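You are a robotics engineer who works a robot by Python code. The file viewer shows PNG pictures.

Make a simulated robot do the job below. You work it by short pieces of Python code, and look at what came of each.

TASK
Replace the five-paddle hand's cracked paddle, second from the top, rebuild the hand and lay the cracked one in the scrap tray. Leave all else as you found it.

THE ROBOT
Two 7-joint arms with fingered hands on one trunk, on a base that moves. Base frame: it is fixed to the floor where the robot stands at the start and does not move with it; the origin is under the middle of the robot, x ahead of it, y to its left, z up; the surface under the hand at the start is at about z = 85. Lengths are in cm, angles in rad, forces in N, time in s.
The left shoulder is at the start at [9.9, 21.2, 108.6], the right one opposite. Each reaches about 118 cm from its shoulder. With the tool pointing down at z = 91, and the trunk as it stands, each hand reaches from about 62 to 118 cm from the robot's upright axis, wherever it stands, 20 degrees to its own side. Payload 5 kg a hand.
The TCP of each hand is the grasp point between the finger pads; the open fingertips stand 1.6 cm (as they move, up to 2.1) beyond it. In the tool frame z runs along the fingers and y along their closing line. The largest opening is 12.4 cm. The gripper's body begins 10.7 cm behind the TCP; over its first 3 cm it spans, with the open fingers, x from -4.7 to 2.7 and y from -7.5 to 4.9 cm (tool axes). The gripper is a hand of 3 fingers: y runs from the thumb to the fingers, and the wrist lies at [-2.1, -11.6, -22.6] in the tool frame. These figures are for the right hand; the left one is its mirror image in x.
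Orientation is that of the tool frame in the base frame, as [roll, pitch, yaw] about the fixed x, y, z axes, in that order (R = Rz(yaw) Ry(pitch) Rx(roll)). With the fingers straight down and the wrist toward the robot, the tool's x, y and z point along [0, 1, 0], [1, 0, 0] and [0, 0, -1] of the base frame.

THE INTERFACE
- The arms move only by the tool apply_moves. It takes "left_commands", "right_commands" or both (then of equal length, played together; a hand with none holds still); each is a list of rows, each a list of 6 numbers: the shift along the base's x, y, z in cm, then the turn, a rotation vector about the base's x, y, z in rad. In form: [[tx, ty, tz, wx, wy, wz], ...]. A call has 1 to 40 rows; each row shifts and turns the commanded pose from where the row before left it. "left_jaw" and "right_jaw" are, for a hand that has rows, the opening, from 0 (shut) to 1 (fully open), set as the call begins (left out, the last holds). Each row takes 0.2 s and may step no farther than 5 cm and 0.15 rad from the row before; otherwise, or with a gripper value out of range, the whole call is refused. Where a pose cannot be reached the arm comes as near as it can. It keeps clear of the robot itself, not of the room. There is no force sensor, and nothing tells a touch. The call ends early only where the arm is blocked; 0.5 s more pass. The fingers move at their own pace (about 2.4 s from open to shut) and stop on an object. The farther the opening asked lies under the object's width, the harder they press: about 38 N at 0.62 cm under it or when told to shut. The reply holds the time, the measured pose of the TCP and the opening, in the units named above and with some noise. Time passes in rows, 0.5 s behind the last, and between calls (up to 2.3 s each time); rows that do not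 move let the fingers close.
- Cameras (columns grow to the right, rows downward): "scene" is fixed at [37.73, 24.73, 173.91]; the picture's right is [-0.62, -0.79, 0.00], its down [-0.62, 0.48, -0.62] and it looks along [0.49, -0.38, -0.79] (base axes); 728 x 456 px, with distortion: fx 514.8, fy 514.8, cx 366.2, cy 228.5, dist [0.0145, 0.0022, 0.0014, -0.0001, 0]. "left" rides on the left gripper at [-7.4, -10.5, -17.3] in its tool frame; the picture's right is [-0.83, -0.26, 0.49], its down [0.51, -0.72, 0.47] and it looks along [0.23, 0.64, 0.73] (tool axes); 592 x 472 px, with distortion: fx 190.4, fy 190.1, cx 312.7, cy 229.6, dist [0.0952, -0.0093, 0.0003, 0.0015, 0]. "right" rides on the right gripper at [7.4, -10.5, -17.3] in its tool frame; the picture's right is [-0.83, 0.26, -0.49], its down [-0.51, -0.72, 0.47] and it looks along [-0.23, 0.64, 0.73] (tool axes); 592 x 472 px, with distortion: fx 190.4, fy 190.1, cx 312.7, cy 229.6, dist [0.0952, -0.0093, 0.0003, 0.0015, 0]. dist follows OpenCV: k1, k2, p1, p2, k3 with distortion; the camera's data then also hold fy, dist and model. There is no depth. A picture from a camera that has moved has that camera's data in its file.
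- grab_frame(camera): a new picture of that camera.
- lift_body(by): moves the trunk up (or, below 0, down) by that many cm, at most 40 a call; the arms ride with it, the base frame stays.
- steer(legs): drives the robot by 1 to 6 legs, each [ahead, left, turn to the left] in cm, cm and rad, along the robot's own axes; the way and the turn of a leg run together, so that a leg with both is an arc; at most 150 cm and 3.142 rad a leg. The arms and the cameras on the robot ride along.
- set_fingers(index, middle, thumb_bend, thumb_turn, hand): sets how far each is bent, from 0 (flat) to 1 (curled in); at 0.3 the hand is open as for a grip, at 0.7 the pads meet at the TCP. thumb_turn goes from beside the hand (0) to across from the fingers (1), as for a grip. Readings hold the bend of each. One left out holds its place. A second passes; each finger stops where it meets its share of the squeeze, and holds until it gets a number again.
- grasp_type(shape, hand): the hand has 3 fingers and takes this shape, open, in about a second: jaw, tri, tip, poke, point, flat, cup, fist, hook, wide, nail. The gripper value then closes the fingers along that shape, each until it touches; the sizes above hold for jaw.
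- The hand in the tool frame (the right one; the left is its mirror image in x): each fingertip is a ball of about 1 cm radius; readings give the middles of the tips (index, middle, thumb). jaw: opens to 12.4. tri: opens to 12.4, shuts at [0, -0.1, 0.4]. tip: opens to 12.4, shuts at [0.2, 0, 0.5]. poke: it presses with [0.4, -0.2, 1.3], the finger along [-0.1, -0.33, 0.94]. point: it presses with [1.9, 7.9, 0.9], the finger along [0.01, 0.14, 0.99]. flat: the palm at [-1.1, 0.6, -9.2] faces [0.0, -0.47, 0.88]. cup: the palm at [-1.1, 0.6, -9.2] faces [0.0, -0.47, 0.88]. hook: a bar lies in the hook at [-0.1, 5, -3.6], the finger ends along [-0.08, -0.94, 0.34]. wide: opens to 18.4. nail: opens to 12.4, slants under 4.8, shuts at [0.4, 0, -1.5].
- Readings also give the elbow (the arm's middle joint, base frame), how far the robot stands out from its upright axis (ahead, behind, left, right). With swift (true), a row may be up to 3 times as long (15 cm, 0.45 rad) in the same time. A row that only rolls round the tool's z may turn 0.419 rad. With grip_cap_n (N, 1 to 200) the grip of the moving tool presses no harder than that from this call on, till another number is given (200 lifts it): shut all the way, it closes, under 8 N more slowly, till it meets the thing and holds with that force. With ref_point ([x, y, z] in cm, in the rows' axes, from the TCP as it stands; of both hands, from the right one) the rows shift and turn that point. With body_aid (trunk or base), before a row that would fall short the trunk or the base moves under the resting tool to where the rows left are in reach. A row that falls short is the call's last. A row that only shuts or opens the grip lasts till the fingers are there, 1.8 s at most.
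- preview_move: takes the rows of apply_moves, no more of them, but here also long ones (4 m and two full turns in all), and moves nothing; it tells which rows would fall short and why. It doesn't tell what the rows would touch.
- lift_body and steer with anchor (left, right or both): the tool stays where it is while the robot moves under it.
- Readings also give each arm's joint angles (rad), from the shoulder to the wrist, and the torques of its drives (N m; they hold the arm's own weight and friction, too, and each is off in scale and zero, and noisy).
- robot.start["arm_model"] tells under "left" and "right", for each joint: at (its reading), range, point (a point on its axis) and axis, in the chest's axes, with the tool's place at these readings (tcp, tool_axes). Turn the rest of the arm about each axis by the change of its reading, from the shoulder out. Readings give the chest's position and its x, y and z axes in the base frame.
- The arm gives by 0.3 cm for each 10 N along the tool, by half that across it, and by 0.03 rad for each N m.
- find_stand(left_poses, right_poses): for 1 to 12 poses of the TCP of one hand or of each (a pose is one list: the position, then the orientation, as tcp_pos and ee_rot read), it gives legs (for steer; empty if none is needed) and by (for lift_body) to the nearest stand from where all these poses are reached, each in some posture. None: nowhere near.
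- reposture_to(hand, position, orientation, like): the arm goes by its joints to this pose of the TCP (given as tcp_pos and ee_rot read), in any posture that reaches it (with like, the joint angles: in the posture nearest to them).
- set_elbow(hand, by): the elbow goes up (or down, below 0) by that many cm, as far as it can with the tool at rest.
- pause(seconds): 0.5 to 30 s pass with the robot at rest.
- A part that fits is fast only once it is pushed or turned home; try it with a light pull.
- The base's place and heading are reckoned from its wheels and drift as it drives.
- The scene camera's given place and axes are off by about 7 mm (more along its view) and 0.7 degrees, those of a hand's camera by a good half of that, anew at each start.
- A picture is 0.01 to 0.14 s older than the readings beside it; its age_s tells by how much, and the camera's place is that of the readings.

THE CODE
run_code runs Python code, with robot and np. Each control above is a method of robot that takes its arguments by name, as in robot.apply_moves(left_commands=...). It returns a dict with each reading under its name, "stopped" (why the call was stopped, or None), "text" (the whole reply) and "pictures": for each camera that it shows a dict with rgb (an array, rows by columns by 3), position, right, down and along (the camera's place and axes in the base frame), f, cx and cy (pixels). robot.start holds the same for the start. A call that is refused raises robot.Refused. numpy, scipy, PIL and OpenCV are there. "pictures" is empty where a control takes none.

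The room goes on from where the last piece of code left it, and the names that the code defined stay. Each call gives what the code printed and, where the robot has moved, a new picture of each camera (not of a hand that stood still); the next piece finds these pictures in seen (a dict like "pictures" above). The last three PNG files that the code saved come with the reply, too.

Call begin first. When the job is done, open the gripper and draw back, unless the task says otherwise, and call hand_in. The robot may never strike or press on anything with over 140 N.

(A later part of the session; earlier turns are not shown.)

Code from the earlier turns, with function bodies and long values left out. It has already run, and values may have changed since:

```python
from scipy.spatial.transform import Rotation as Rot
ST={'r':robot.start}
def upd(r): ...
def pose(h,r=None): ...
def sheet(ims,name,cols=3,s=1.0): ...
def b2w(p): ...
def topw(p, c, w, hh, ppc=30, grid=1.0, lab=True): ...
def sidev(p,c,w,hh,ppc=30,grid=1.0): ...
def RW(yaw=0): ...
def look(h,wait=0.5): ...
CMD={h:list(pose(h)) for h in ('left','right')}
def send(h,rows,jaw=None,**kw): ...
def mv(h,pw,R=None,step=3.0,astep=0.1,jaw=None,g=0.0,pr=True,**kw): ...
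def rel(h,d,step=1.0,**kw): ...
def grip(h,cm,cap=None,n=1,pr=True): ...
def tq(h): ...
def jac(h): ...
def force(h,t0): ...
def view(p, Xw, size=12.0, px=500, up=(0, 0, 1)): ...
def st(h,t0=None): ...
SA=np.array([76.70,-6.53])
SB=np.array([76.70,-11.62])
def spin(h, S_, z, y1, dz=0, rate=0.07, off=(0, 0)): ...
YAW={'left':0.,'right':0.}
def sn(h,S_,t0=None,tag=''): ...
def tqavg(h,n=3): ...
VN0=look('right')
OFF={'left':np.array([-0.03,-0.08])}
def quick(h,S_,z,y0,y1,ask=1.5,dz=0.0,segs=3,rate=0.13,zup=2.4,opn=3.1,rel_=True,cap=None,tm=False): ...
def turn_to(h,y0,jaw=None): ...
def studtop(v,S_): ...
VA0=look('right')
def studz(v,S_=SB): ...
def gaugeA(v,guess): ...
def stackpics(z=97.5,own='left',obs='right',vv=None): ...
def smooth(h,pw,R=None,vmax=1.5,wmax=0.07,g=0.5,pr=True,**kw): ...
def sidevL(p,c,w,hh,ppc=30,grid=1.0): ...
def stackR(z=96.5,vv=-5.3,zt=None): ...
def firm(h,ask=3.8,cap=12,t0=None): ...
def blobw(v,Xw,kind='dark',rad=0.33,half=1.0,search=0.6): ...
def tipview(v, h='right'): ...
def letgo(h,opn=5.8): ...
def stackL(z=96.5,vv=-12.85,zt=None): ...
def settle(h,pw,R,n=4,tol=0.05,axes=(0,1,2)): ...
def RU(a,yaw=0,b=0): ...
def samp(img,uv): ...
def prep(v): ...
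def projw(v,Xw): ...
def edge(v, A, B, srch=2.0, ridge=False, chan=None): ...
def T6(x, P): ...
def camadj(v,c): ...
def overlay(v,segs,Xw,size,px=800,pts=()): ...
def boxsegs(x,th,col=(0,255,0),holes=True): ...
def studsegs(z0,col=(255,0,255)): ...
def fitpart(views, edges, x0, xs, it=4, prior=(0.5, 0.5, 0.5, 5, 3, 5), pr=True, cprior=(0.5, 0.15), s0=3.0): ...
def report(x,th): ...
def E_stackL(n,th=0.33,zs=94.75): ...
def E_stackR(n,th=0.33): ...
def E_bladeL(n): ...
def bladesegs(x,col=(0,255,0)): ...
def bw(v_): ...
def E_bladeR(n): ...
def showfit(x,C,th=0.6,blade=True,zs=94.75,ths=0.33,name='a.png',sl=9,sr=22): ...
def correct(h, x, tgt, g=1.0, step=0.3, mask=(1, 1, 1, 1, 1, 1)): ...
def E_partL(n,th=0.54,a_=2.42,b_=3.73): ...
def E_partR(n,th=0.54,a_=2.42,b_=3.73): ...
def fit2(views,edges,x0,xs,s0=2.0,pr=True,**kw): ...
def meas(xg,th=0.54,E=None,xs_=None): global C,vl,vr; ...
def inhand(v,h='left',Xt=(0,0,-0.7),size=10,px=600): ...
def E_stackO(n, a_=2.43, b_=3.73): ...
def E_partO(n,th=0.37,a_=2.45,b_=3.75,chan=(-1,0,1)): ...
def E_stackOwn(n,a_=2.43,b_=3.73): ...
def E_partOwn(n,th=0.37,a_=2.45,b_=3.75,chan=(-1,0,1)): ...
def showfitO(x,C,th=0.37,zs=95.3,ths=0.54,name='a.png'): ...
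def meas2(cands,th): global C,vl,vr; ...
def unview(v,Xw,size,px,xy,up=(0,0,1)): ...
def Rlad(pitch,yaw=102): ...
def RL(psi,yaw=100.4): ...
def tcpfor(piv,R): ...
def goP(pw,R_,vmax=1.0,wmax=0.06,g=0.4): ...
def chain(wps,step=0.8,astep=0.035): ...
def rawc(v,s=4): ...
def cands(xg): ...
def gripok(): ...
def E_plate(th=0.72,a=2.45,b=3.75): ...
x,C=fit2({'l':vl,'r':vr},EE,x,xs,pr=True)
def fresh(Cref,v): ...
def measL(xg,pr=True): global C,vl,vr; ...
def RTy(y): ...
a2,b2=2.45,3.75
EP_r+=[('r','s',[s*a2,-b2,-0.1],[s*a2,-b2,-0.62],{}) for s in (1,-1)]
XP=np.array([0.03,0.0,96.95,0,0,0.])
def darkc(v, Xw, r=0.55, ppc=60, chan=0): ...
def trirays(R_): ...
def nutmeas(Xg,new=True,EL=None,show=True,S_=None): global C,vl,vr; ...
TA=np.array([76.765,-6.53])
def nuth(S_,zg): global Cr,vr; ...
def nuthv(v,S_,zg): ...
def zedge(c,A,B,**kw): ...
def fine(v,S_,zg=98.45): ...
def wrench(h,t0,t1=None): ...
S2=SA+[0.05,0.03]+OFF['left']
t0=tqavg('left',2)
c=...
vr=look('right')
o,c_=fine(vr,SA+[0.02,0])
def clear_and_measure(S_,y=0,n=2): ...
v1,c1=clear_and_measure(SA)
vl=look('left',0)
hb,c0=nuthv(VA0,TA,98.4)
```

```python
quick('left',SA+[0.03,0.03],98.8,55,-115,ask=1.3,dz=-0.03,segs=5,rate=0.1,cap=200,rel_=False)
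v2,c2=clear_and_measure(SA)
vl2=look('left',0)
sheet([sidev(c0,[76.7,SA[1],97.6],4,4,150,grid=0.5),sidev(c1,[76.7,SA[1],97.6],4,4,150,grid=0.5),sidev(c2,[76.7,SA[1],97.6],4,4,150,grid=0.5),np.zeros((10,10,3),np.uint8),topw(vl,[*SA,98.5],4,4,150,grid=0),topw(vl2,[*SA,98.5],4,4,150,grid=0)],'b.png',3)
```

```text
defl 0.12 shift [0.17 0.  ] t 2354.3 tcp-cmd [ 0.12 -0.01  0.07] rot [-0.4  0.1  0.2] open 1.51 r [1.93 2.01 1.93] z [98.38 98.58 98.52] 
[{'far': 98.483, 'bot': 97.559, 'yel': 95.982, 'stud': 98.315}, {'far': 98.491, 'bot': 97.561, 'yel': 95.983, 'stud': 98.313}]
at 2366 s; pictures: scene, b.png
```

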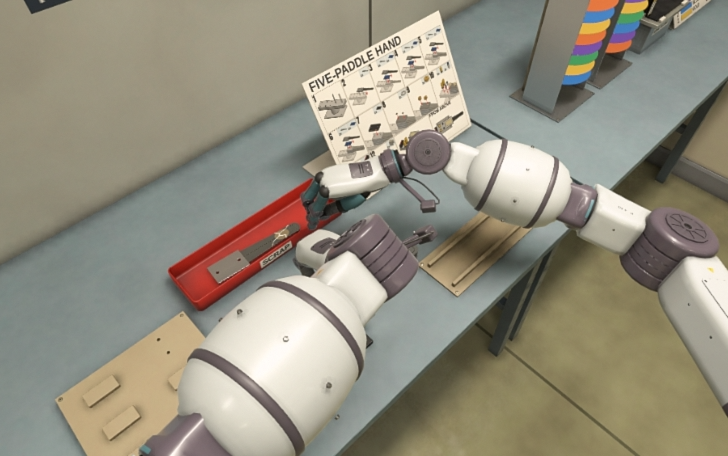

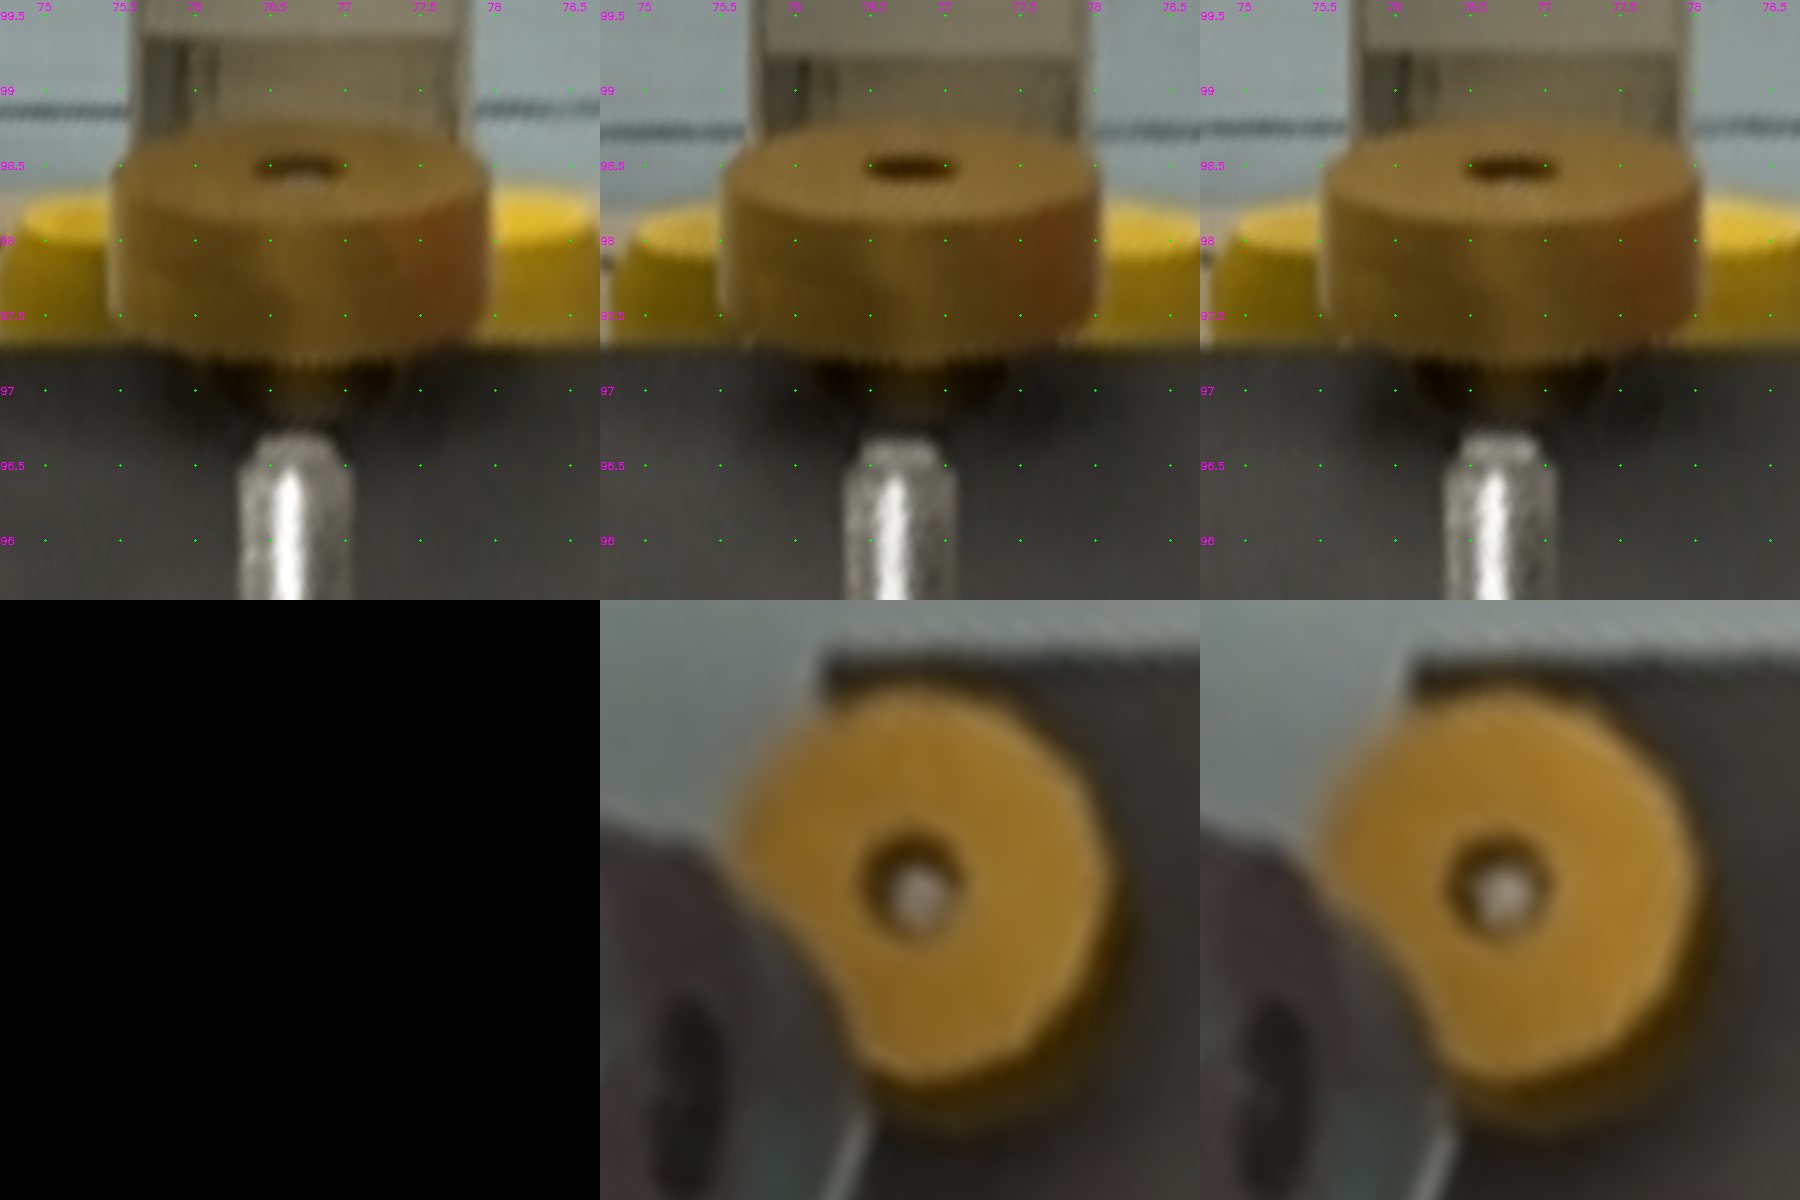

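```python
def calfix(v):
    # calibrate only on fixed things: stud B tip + sides, yellow caps
    _,C_=fitpart({'r':v},EP_r,XP,XP,s0=3.0,pr=False,it=3,cprior=(0.25,0.15)); return C_['r']
def rel_h(v,S_=SA+[0.02,0],zg=98.45):
    o,c=fine(v,S_,zg); 
    # errors of the fixed references, interpolated at the nut's depth
    w=(S_[1]-1.1+11.45)/(2.2+11.45); ref=(1-w)*(o['stud']-98.3)+w*(o['yel']-96.0)
    return round(o['bot']+0.9-ref,3),o
for nm,v in (('ref',VA0),('1',v1),('2',v2)): print(nm,rel_h(v))
quick('left',SA+[0.05,0.03],98.8,55,-115,ask=1.3,dz=-0.03,segs=5,rate=0.1,cap=200,rel_=False)
v3,c3=clear_and_measure(SA); print(rel_h(v3))
vl3=look('left',0)
sheet([sidev(c0,[76.7,SA[1],97.6],4,4,150,grid=0.5),sidev(c2,[76.7,SA[1],97.6],4,4,150,grid=0.5),sidev(c3,[76.7,SA[1],97.6],4,4,150,grid=0.5),np.zeros((10,10,3),np.uint8),topw(vl2,[*SA,98.5],4,4,150,grid=0),topw(vl3,[*SA,98.5],4,4,150,grid=0)],'b.png',3)
```

```text
ref (np.float64(98.431), {'far': 98.492, 'bot': 97.567, 'yel': 96.028, 'stud': 98.339})
1 (np.float64(98.498), {'far': 98.487, 'bot': 97.575, 'yel': 95.901, 'stud': 98.307})
2 (np.float64(98.456), {'far': 98.491, 'bot': 97.561, 'yel': 95.983, 'stud': 98.313})
defl 0.36 shift [0.22 0.05] t 2384.4 tcp-cmd [ 0.35 -0.06  0.08] rot [-0.  -0.5  1. ] open 1.67 r [1.89 2.13 1.85] z [98.35 98.44 98.56] 
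[{'far': 98.48, 'bot': 97.555, 'yel': 96.023, 'stud': 98.327}, {'far': 98.484, 'bot': 97.555, 'yel': 96.028, 'stud': 98.326}]
(np.float64(98.428), {'far': 98.484, 'bot': 97.555, 'yel': 96.028, 'stud': 98.326})
at 2397 s; pictures: scene, b.png
```

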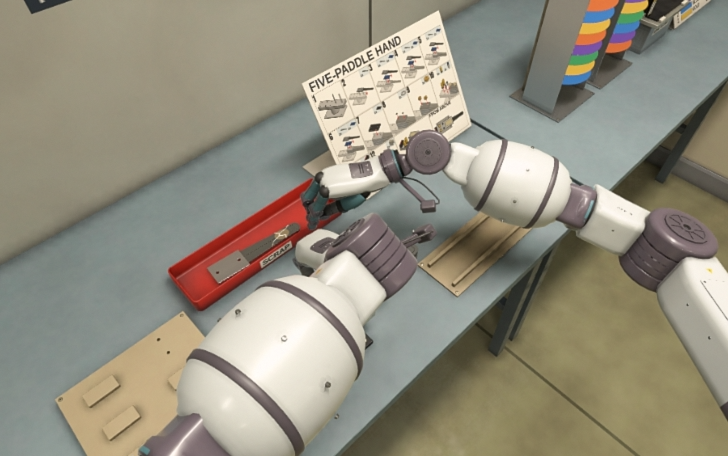

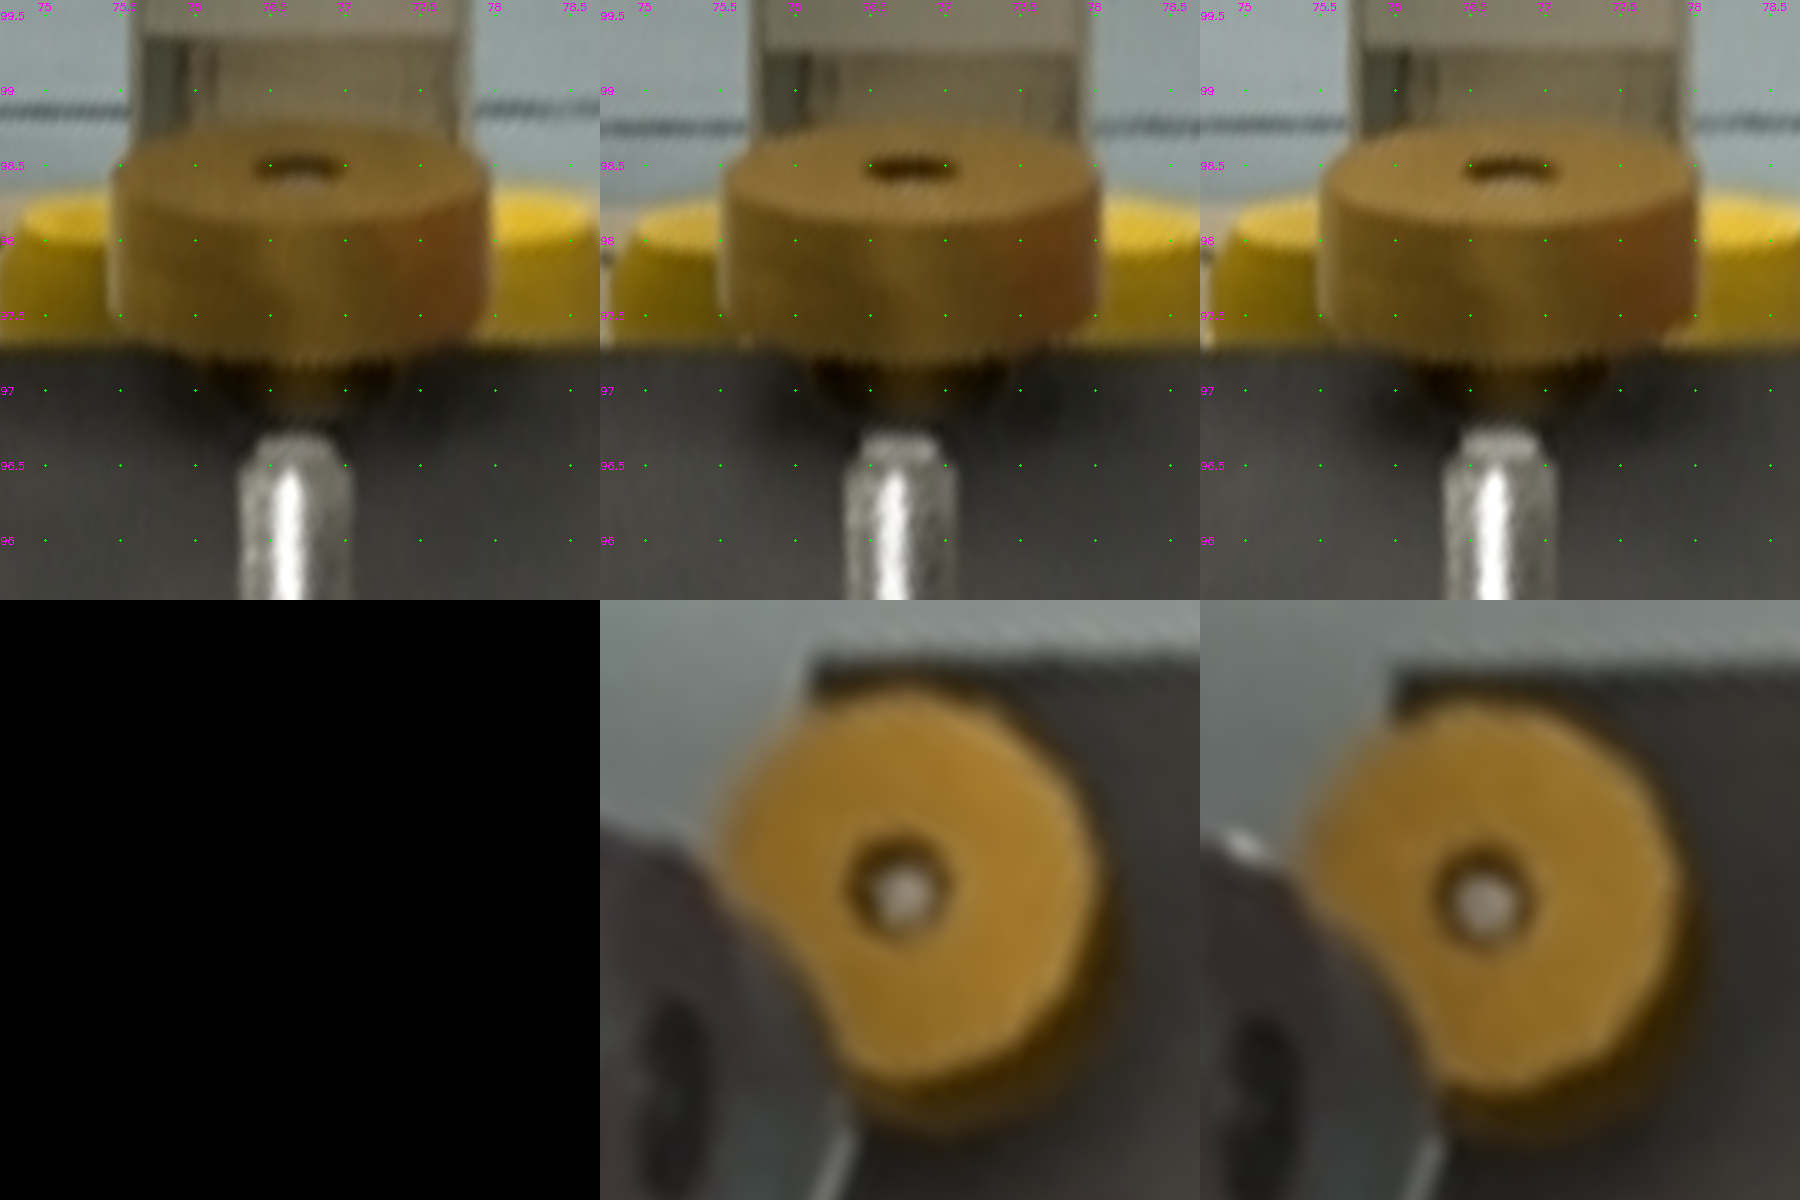

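```python
smooth('left',[76,0,104],RW(0),vmax=2.5,g=0,pr=False)
smooth('left',[73.55,18.5,101],RW(0),vmax=3,g=0,pr=False)
smooth('left',[73.55,19.0,93.5],RW(0),vmax=2)
vl=look('left'); 
sheet([topw(vl,[74,19.5,87.9],12,10,80,grid=1)],'b.png',1)
st('left')
```

```text
left t 2405.7 W [73.38 19.02 93.52] rv [-0.06  0.09 -0.19] open 3.17 stop None
  t 2406.5 tcp [73.38 19.02 93.52] open 3.17 tips [[75.86, 17.79, 92.99], [75.87, 20.24, 93.02], [70.71, 19.11, 93.12]]
at 2407 s; pictures: scene, left, b.png
```

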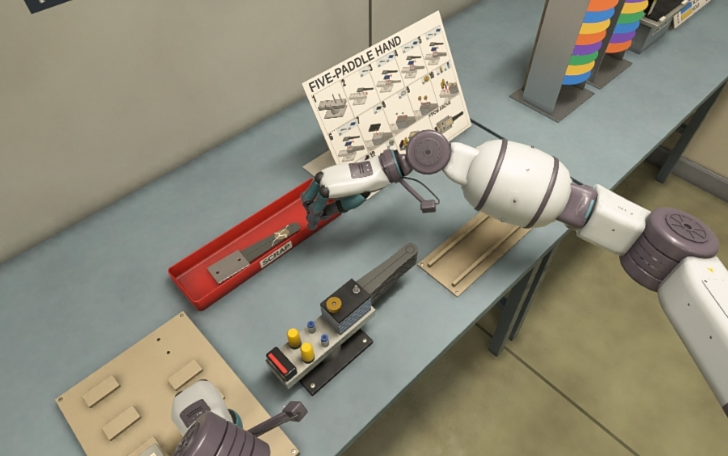

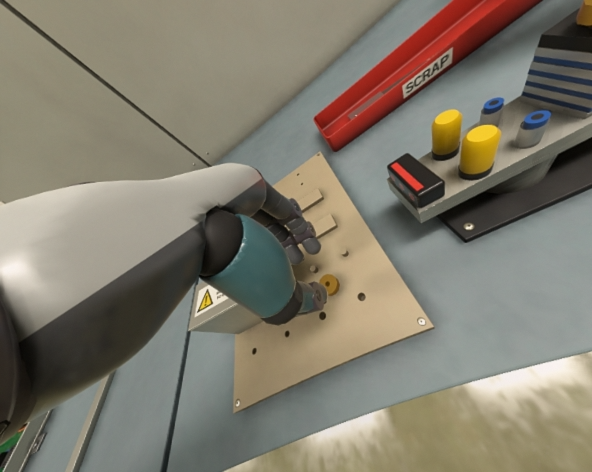

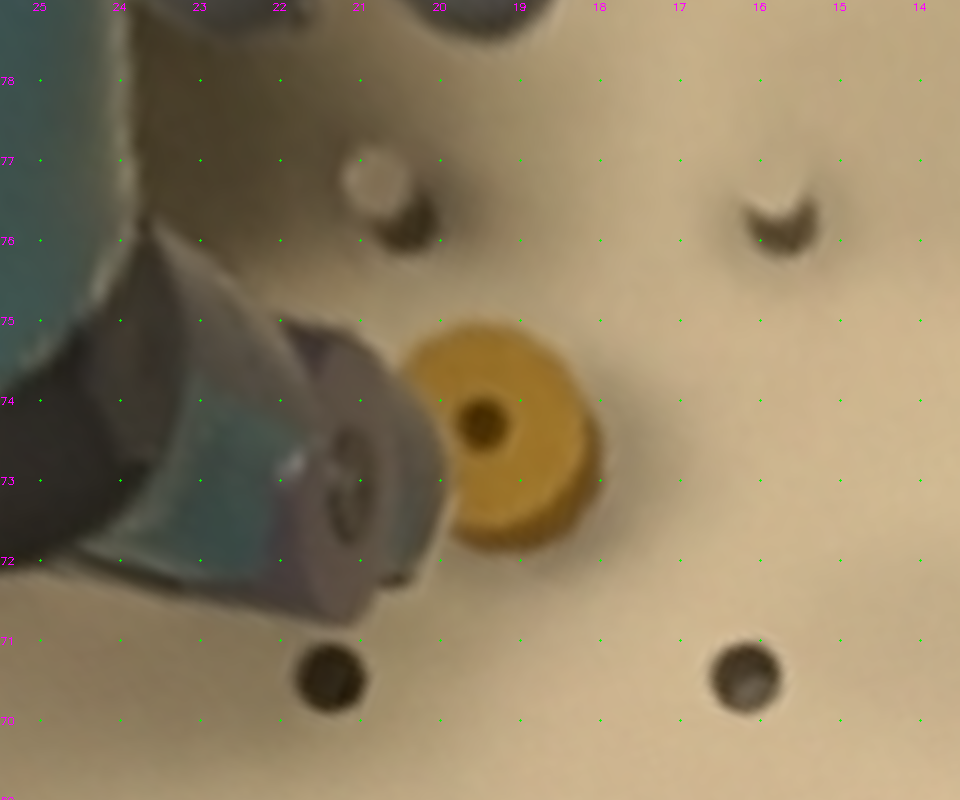

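```python
N2=np.array([73.70,19.47])
smooth('left',[*N2,91.5],RTy(-45),wmax=0.12); YAW['left']=-45
grip('left',3.4,pr=False)
smooth('left',[*N2,89.0],RTy(-45)); settle('left',[*N2,89.0],RTy(-45))
t0=tqavg('left',2); st('left',t0)
vl=look('left'); 
sheet([topw(vl,[*N2,87.9],9,9,80,grid=1),view(vl,[*N2,87.9],9,720)],'b.png',2)
```

```text
left t 2412.3 W [73.82 19.3  91.53] rv [ -0.4   -1.59 -44.71] open 3.17 stop None
left t 2415.3 W [73.74 19.56 89.06] rv [ -0.86  -1.46 -45.22] open 3.34 stop None
  t 2422.2 tcp [73.68 19.48 88.96] open 3.34 tips [[74.64, 16.79, 88.56], [76.36, 18.52, 88.55], [71.65, 21.53, 88.52]] [ 0.3 -0.5 -0.3]
at 2424 s; pictures: scene, left, b.png
```

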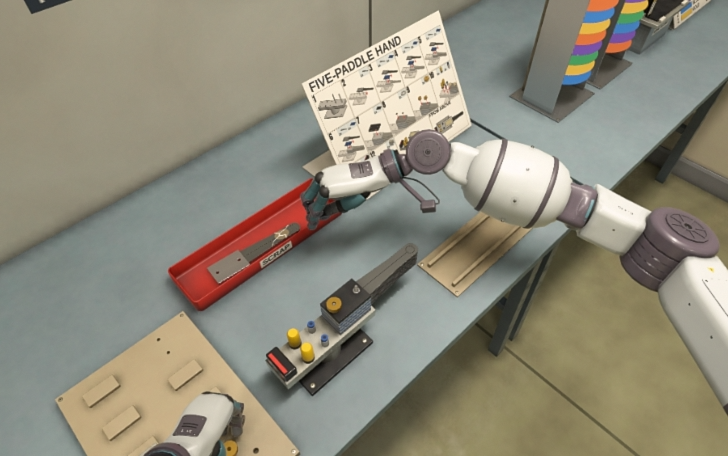

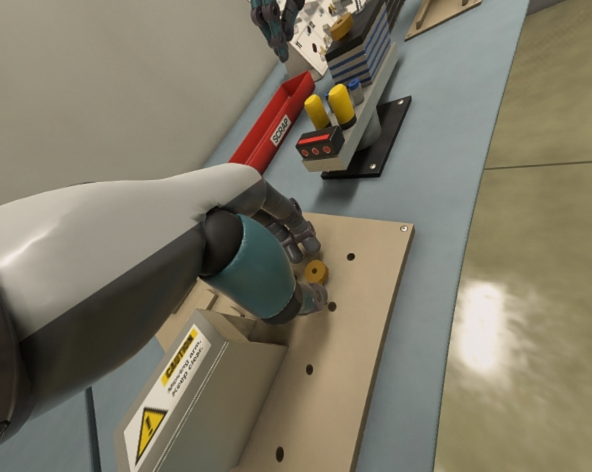

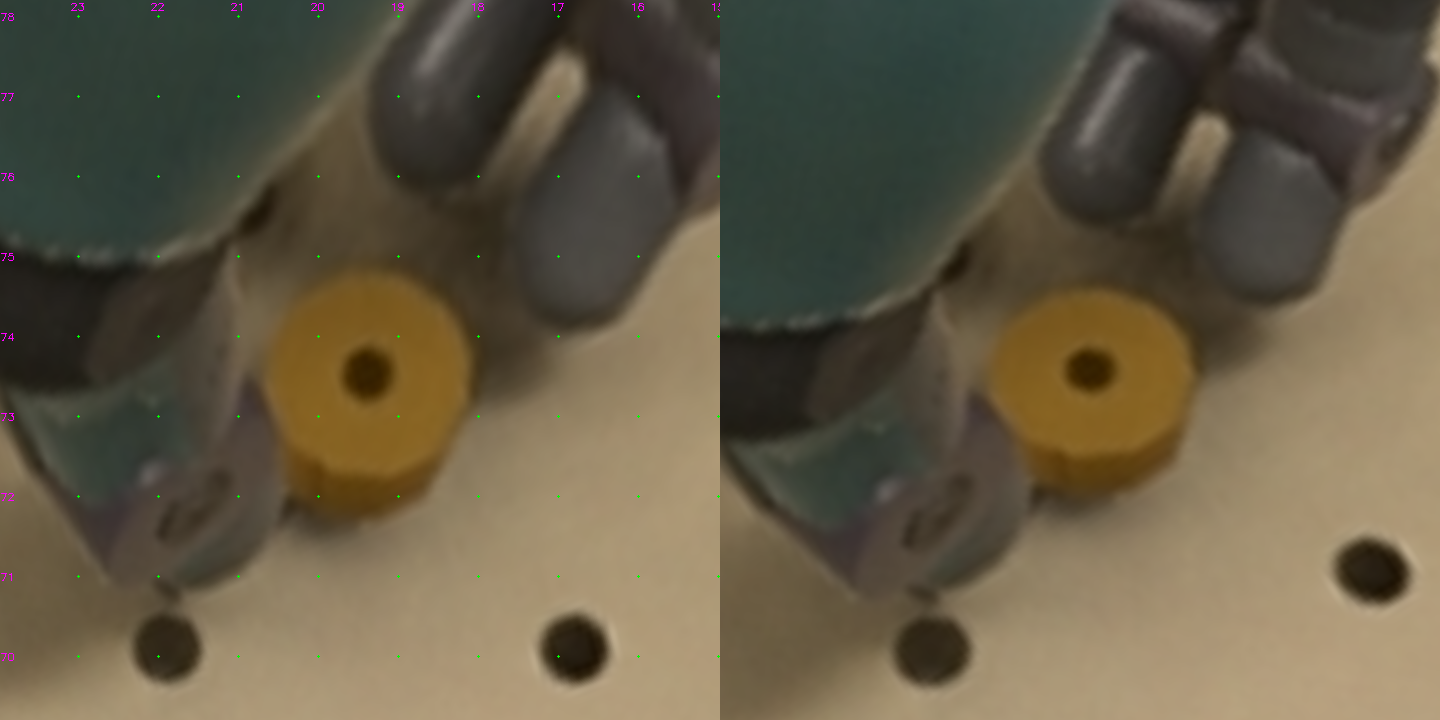

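```python
N2=np.array([73.55,19.39])
rel('left',[-0.13,-0.08,-0.4],step=0.2,pr=False); upd(robot.pause(seconds=0.5)); st('left',t0)
for i in range(4):
    p=b2w(pose('left')[0])
    if p[2]<88.34 or force('left',t0)[2]>2.0: break
    rel('left',[*(0.5*(N2-p[:2])),max(-0.2,88.29-p[2])],step=0.1,pr=False); upd(robot.pause(seconds=0.5)); st('left',t0)
grip('left',1.55,cap=4,pr=False); st('left',t0)
i0=inhand(look('left'),'left',(0,0,0.4),6,600)
rel('left',[0,0,1.2],step=0.3,pr=False); st('left',t0)
i1=inhand(look('left'),'left',(0,0,0.4),6,600)
upd(robot.pause(seconds=2)); st('left'); i2=inhand(look('left',0),'left',(0,0,0.4),6,600)
sheet([i0,i1,i2],'b.png',3)
```

```text
t 2427.4 tcp [73.36 19.48 88.63] open 3.34 tips [[74.32, 16.79, 88.23], [76.04, 18.52, 88.22], [71.33, 21.54, 88.19]] [ 0.1 -0.3 -1. ]
  t 2429.4 tcp [73.61 19.23 88.6 ] open 3.34 tips [[74.57, 16.55, 88.2], [76.3, 18.27, 88.19], [71.59, 21.29, 88.16]] [ 0.7 -1.7 -0.6]
  t 2431.2 tcp [73.53 19.48 88.27] open 3.34 tips [[74.49, 16.8, 87.87], [76.21, 18.52, 87.86], [71.63, 21.44, 87.85]] [ 0.5 -0.   0.1]
  t 2432.8 tcp [73.58 19.45 88.28] open 1.77 tips [[73.98, 17.12, 87.79], [75.57, 19.14, 87.91], [72.22, 20.77, 87.81]] [-0.6 -0.1 -0.7]
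  t 2436.1 tcp [73.67 19.48 89.37] open 1.64 tips [[74.07, 17.15, 88.88], [75.69, 19.17, 88.88], [72.27, 20.85, 88.94]] [-1.5  1.8  0.9]
  t 2439.7 tcp [73.67 19.47 89.34] open 1.64 tips [[74.07, 17.14, 88.85], [75.69, 19.16, 88.85], [72.27, 20.84, 88.91]]
at 2440 s; pictures: scene, left, b.png
```

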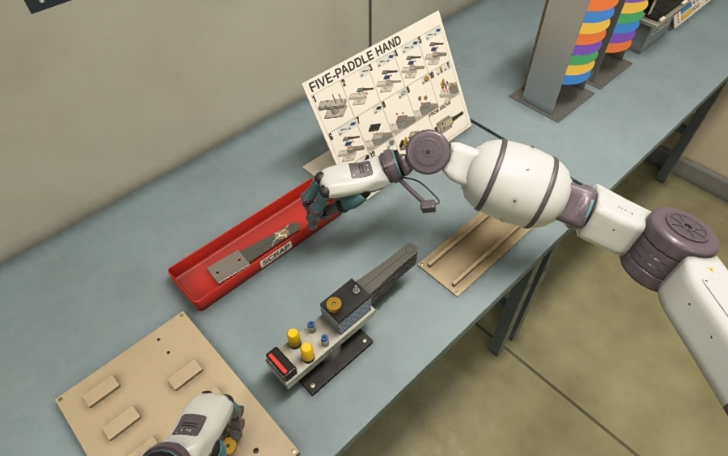

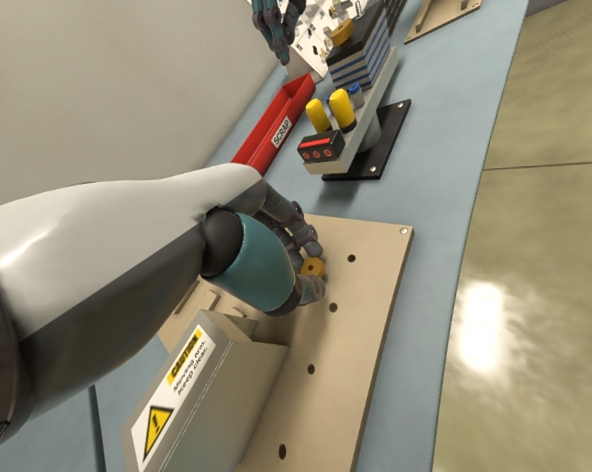

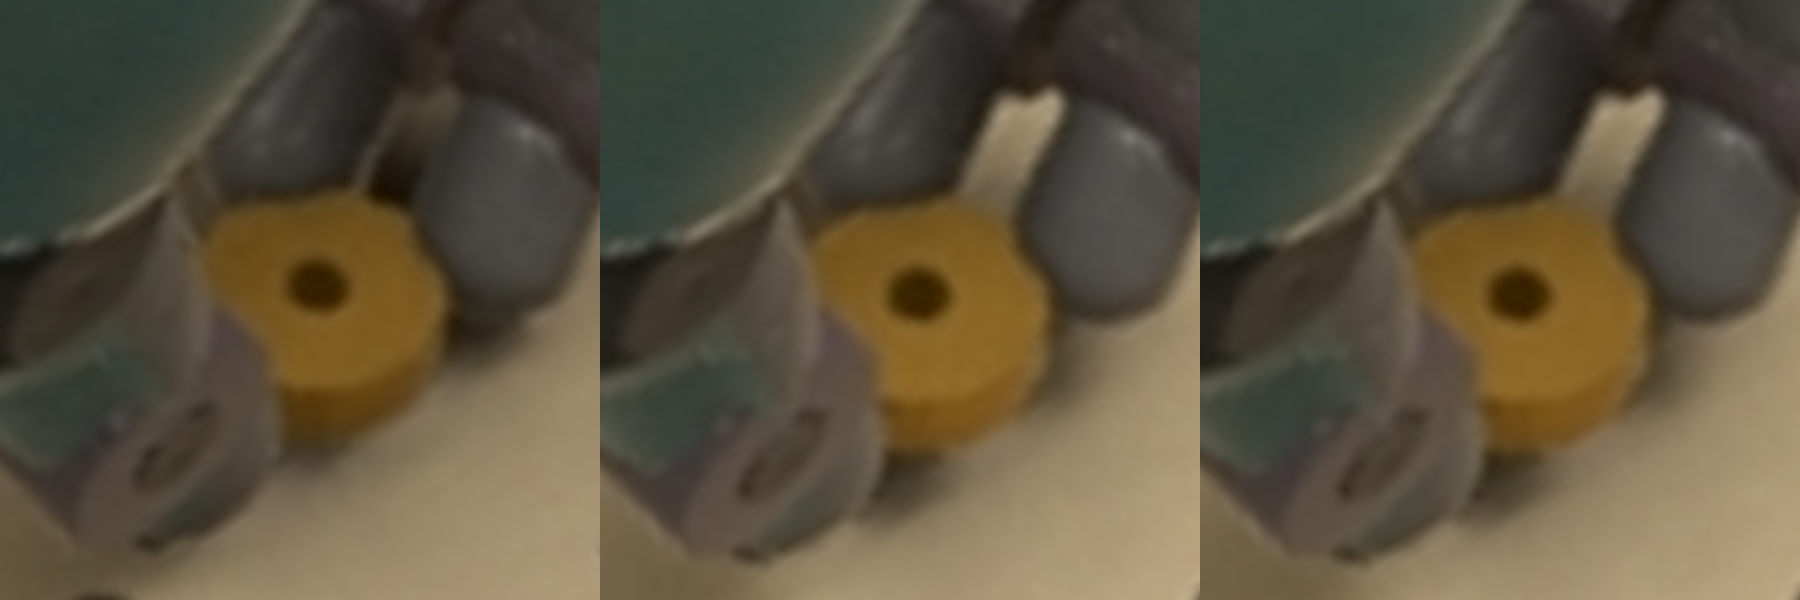

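```python
smooth('left',[*N2,96],RTy(-45),vmax=1.0,g=0,pr=False); st('left')
smooth('left',[74,14,102.5],RTy(-20),vmax=1.2,g=0,pr=False); st('left')
smooth('left',[*SB,102.3],RTy(0),vmax=1.3,g=0.5); YAW['left']=0; st('left')
smooth('left',[SB[0]+0.05,SB[1]-0.1,100.9],RTy(0),vmax=0.6,g=0.5); st('left')
vl=look('left'); vr=look('right',0)
sheet([sidev(vr,[76.7,SB[1],99],7,6,130,grid=0.5),topw(vl,[*SB,100.4],6,6,130,grid=0.5)],'b.png',2)
sg=boxsegs(XP,0.72,(255,255,0))+studsegs(96.95)
sheet([overlay(vr,sg,[76.7,-9,98],8,900),overlay(vl,sg,[76.7,-9,97],12,900)],'a.png',2)
```

```text
t 2444.6 tcp [73.35 19.32 95.98] open 1.64 tips [[73.76, 17.0, 95.49], [75.38, 19.01, 95.49], [71.95, 20.69, 95.55]] 
  t 2447.4 tcp [ 73.98  13.78 102.5 ] open 1.64 tips [[75.34, 11.85, 102.0], [75.95, 14.36, 102.02], [72.14, 14.43, 102.07]] 
left t 2454.7 W [ 76.7  -11.56 102.14] rv [ 0.28 -1.58 -0.25] open 1.64 stop None
  t 2454.7 tcp [ 76.7  -11.56 102.14] open 1.64 tips [[78.63, -12.91, 101.64], [78.35, -10.34, 101.66], [74.74, -11.57, 101.72]] 
left t 2456.9 W [ 76.65 -11.67 100.95] rv [ 0.   -1.18  0.33] open 1.64 stop None
  t 2456.9 tcp [ 76.65 -11.67 100.95] open 1.64 tips [[78.59, -13.01, 100.44], [78.28, -10.44, 100.45], [74.69, -11.71, 100.54]]
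at 2459 s; pictures: scene, left, b.png, a.png
```

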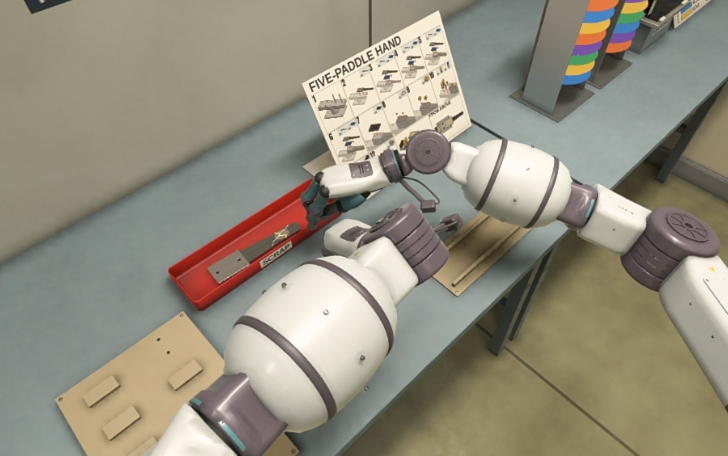

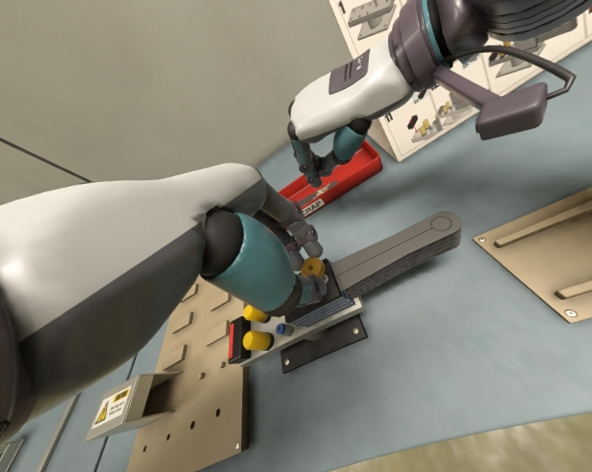

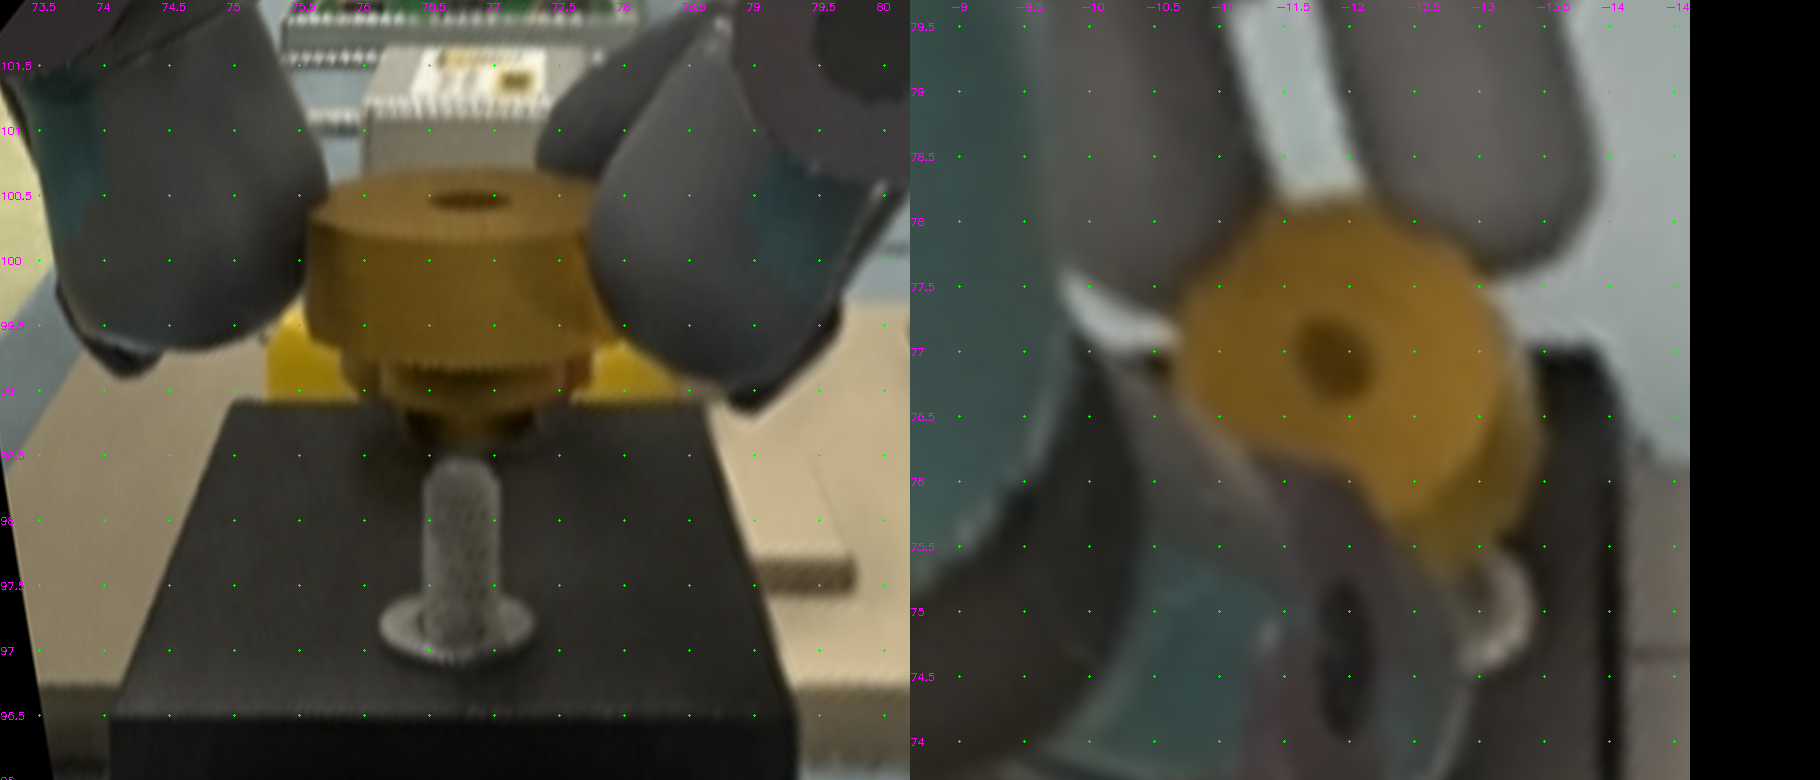

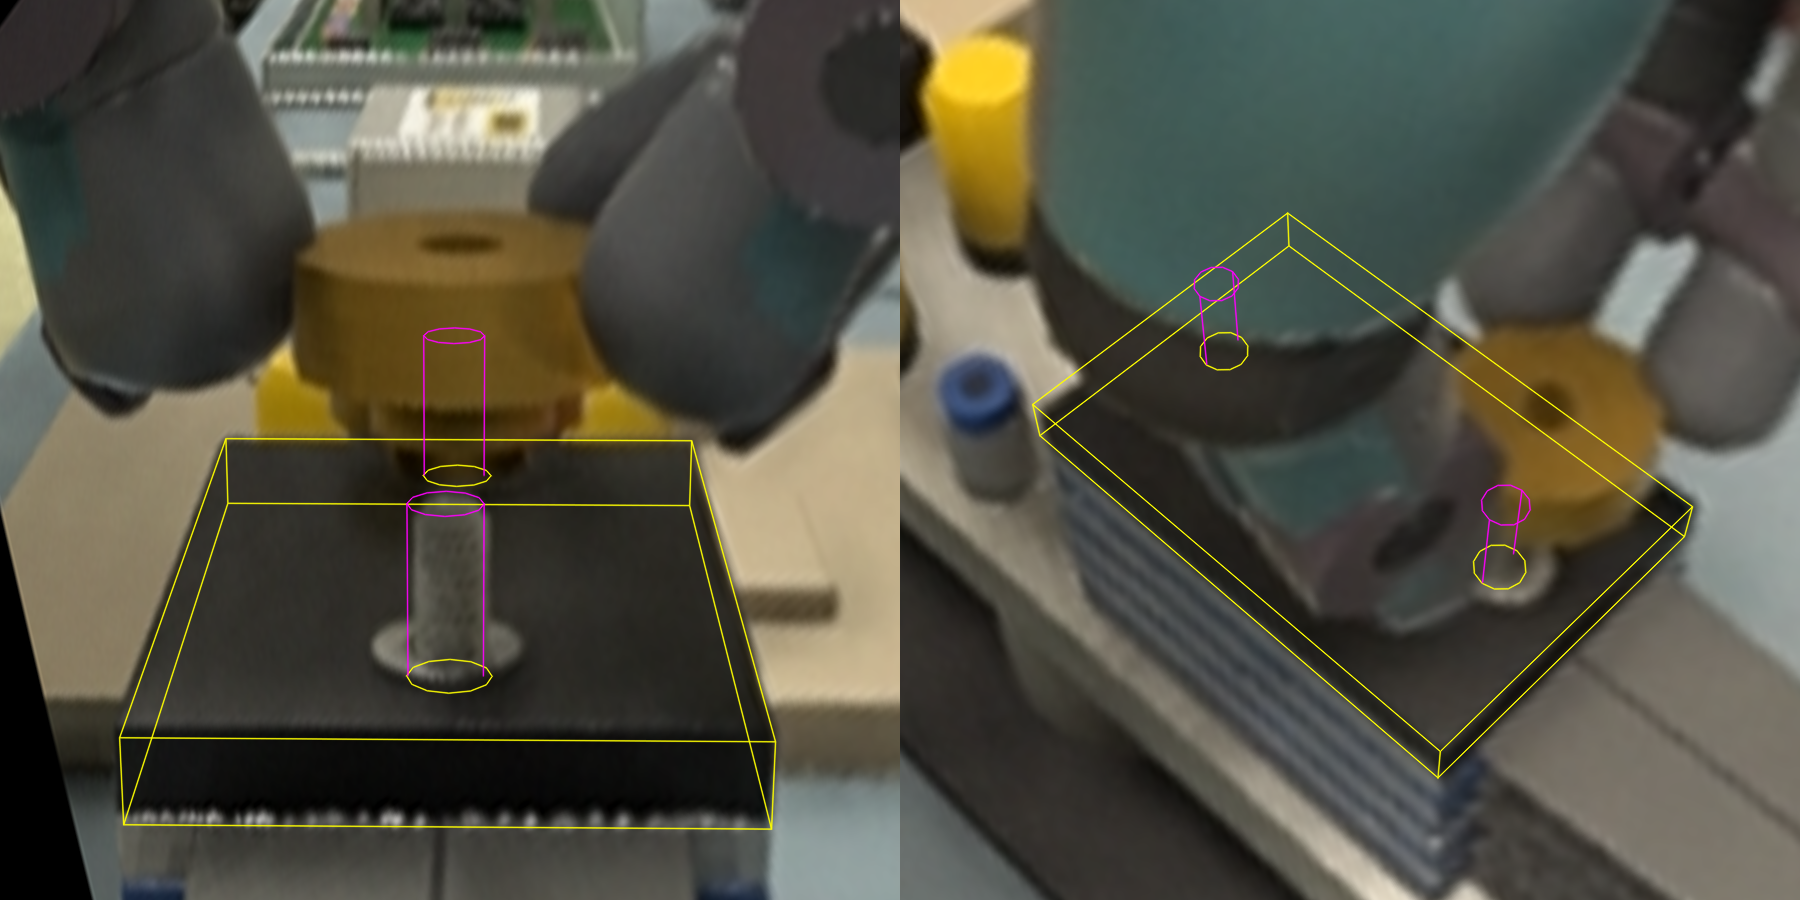

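```python
EP_lB=[('l','s',[a2,-3.2,0],[a2,-3.65,0],{'w':0.6}),('l','s',[2.0,-b2,-0.72],[0,-b2,-0.72],{}),('l','s',[0,-b2,-0.72],[-2.0,-b2,-0.72],{}),('l','s',[-a2,3.4,-0.72],[-a2,0,-0.72],{}),('l','s',[-a2,0,-0.72],[-a2,-3.4,-0.72],{}),('l','s',[-2.3,b2,0],[-1.8,b2,0],{'w':0.6})]
X=nutmeas([76.85,-11.85,100.3],new=False,EL=EP_lB)
def studu(c,S_):
    r=[]
    for s in (1,-1):
        A=np.array([S_[0]+s*0.29,S_[1],97.4]);B=np.array([S_[0]+s*0.29,S_[1],97.9]); uv,n,g,off=edge(c,A,B,srch=1.5)
        M=(A+B)/2; sc=(projw(c,[M+[0.1,0,0]])[0]-projw(c,[M])[0])@n/0.1; r.append(M[0]+off/sc)
    return np.round(r,3),round(float(np.mean(r)),3)
print(studu(C['r'],SB+[0.05,0]))
```

```text
nut top [ 76.85 -11.87 100.43] off [ 0.15 -0.25] miss 0.08 tcp [ 76.66 -11.67 100.95] open 1.64
(array([77.057, 76.47 ]), 76.764)
at 2459 s; pictures: a.png
```

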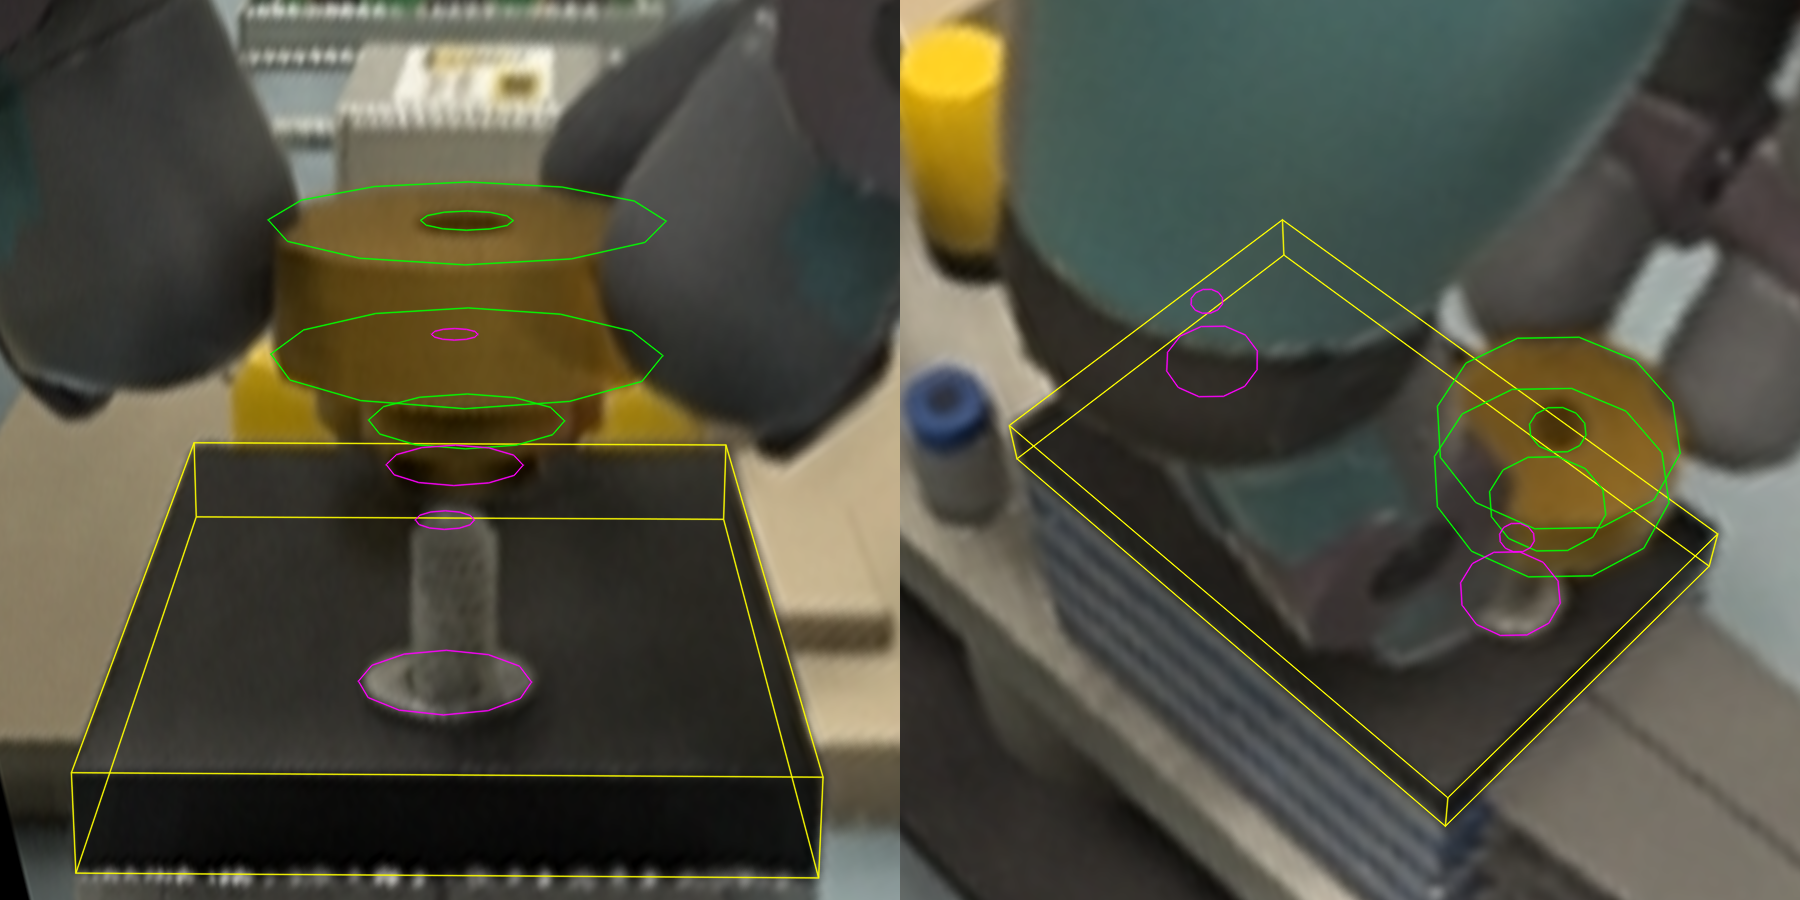

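```python
TB=np.array([76.764,-11.63])
d=np.r_[TB-X[:2],99.85-X[2]]
rel('left',d,step=0.15,pr=False); X=nutmeas(X+d,show=False,EL=EP_lB)
for i in range(3):
    d=np.r_[TB-X[:2],0]
    if np.abs(d).max()<0.06: break
    rel('left',d*0.7,step=0.1,pr=False); X=nutmeas(X+d*0.7,show=False,EL=EP_lB)
X=nutmeas(X,new=False,EL=EP_lB); print(studu(C['r'],SB+[0.05,0]))
```

```text
nut top [ 76.86 -11.57  99.9 ] off [0.16 0.05] miss 0.06 tcp [ 76.75 -11.52 100.4 ] open 1.64
 nut top [ 76.81 -11.63  99.88] off [ 0.11 -0.01] miss 0.06 tcp [ 76.74 -11.67 100.33] open 1.64
 nut top [ 76.81 -11.64  99.88] off [ 0.11 -0.02] miss 0.06 tcp [ 76.74 -11.67 100.33] open 1.64
(array([77.059, 76.471]), 76.765)
at 2468 s; pictures: scene, left, a.png
```

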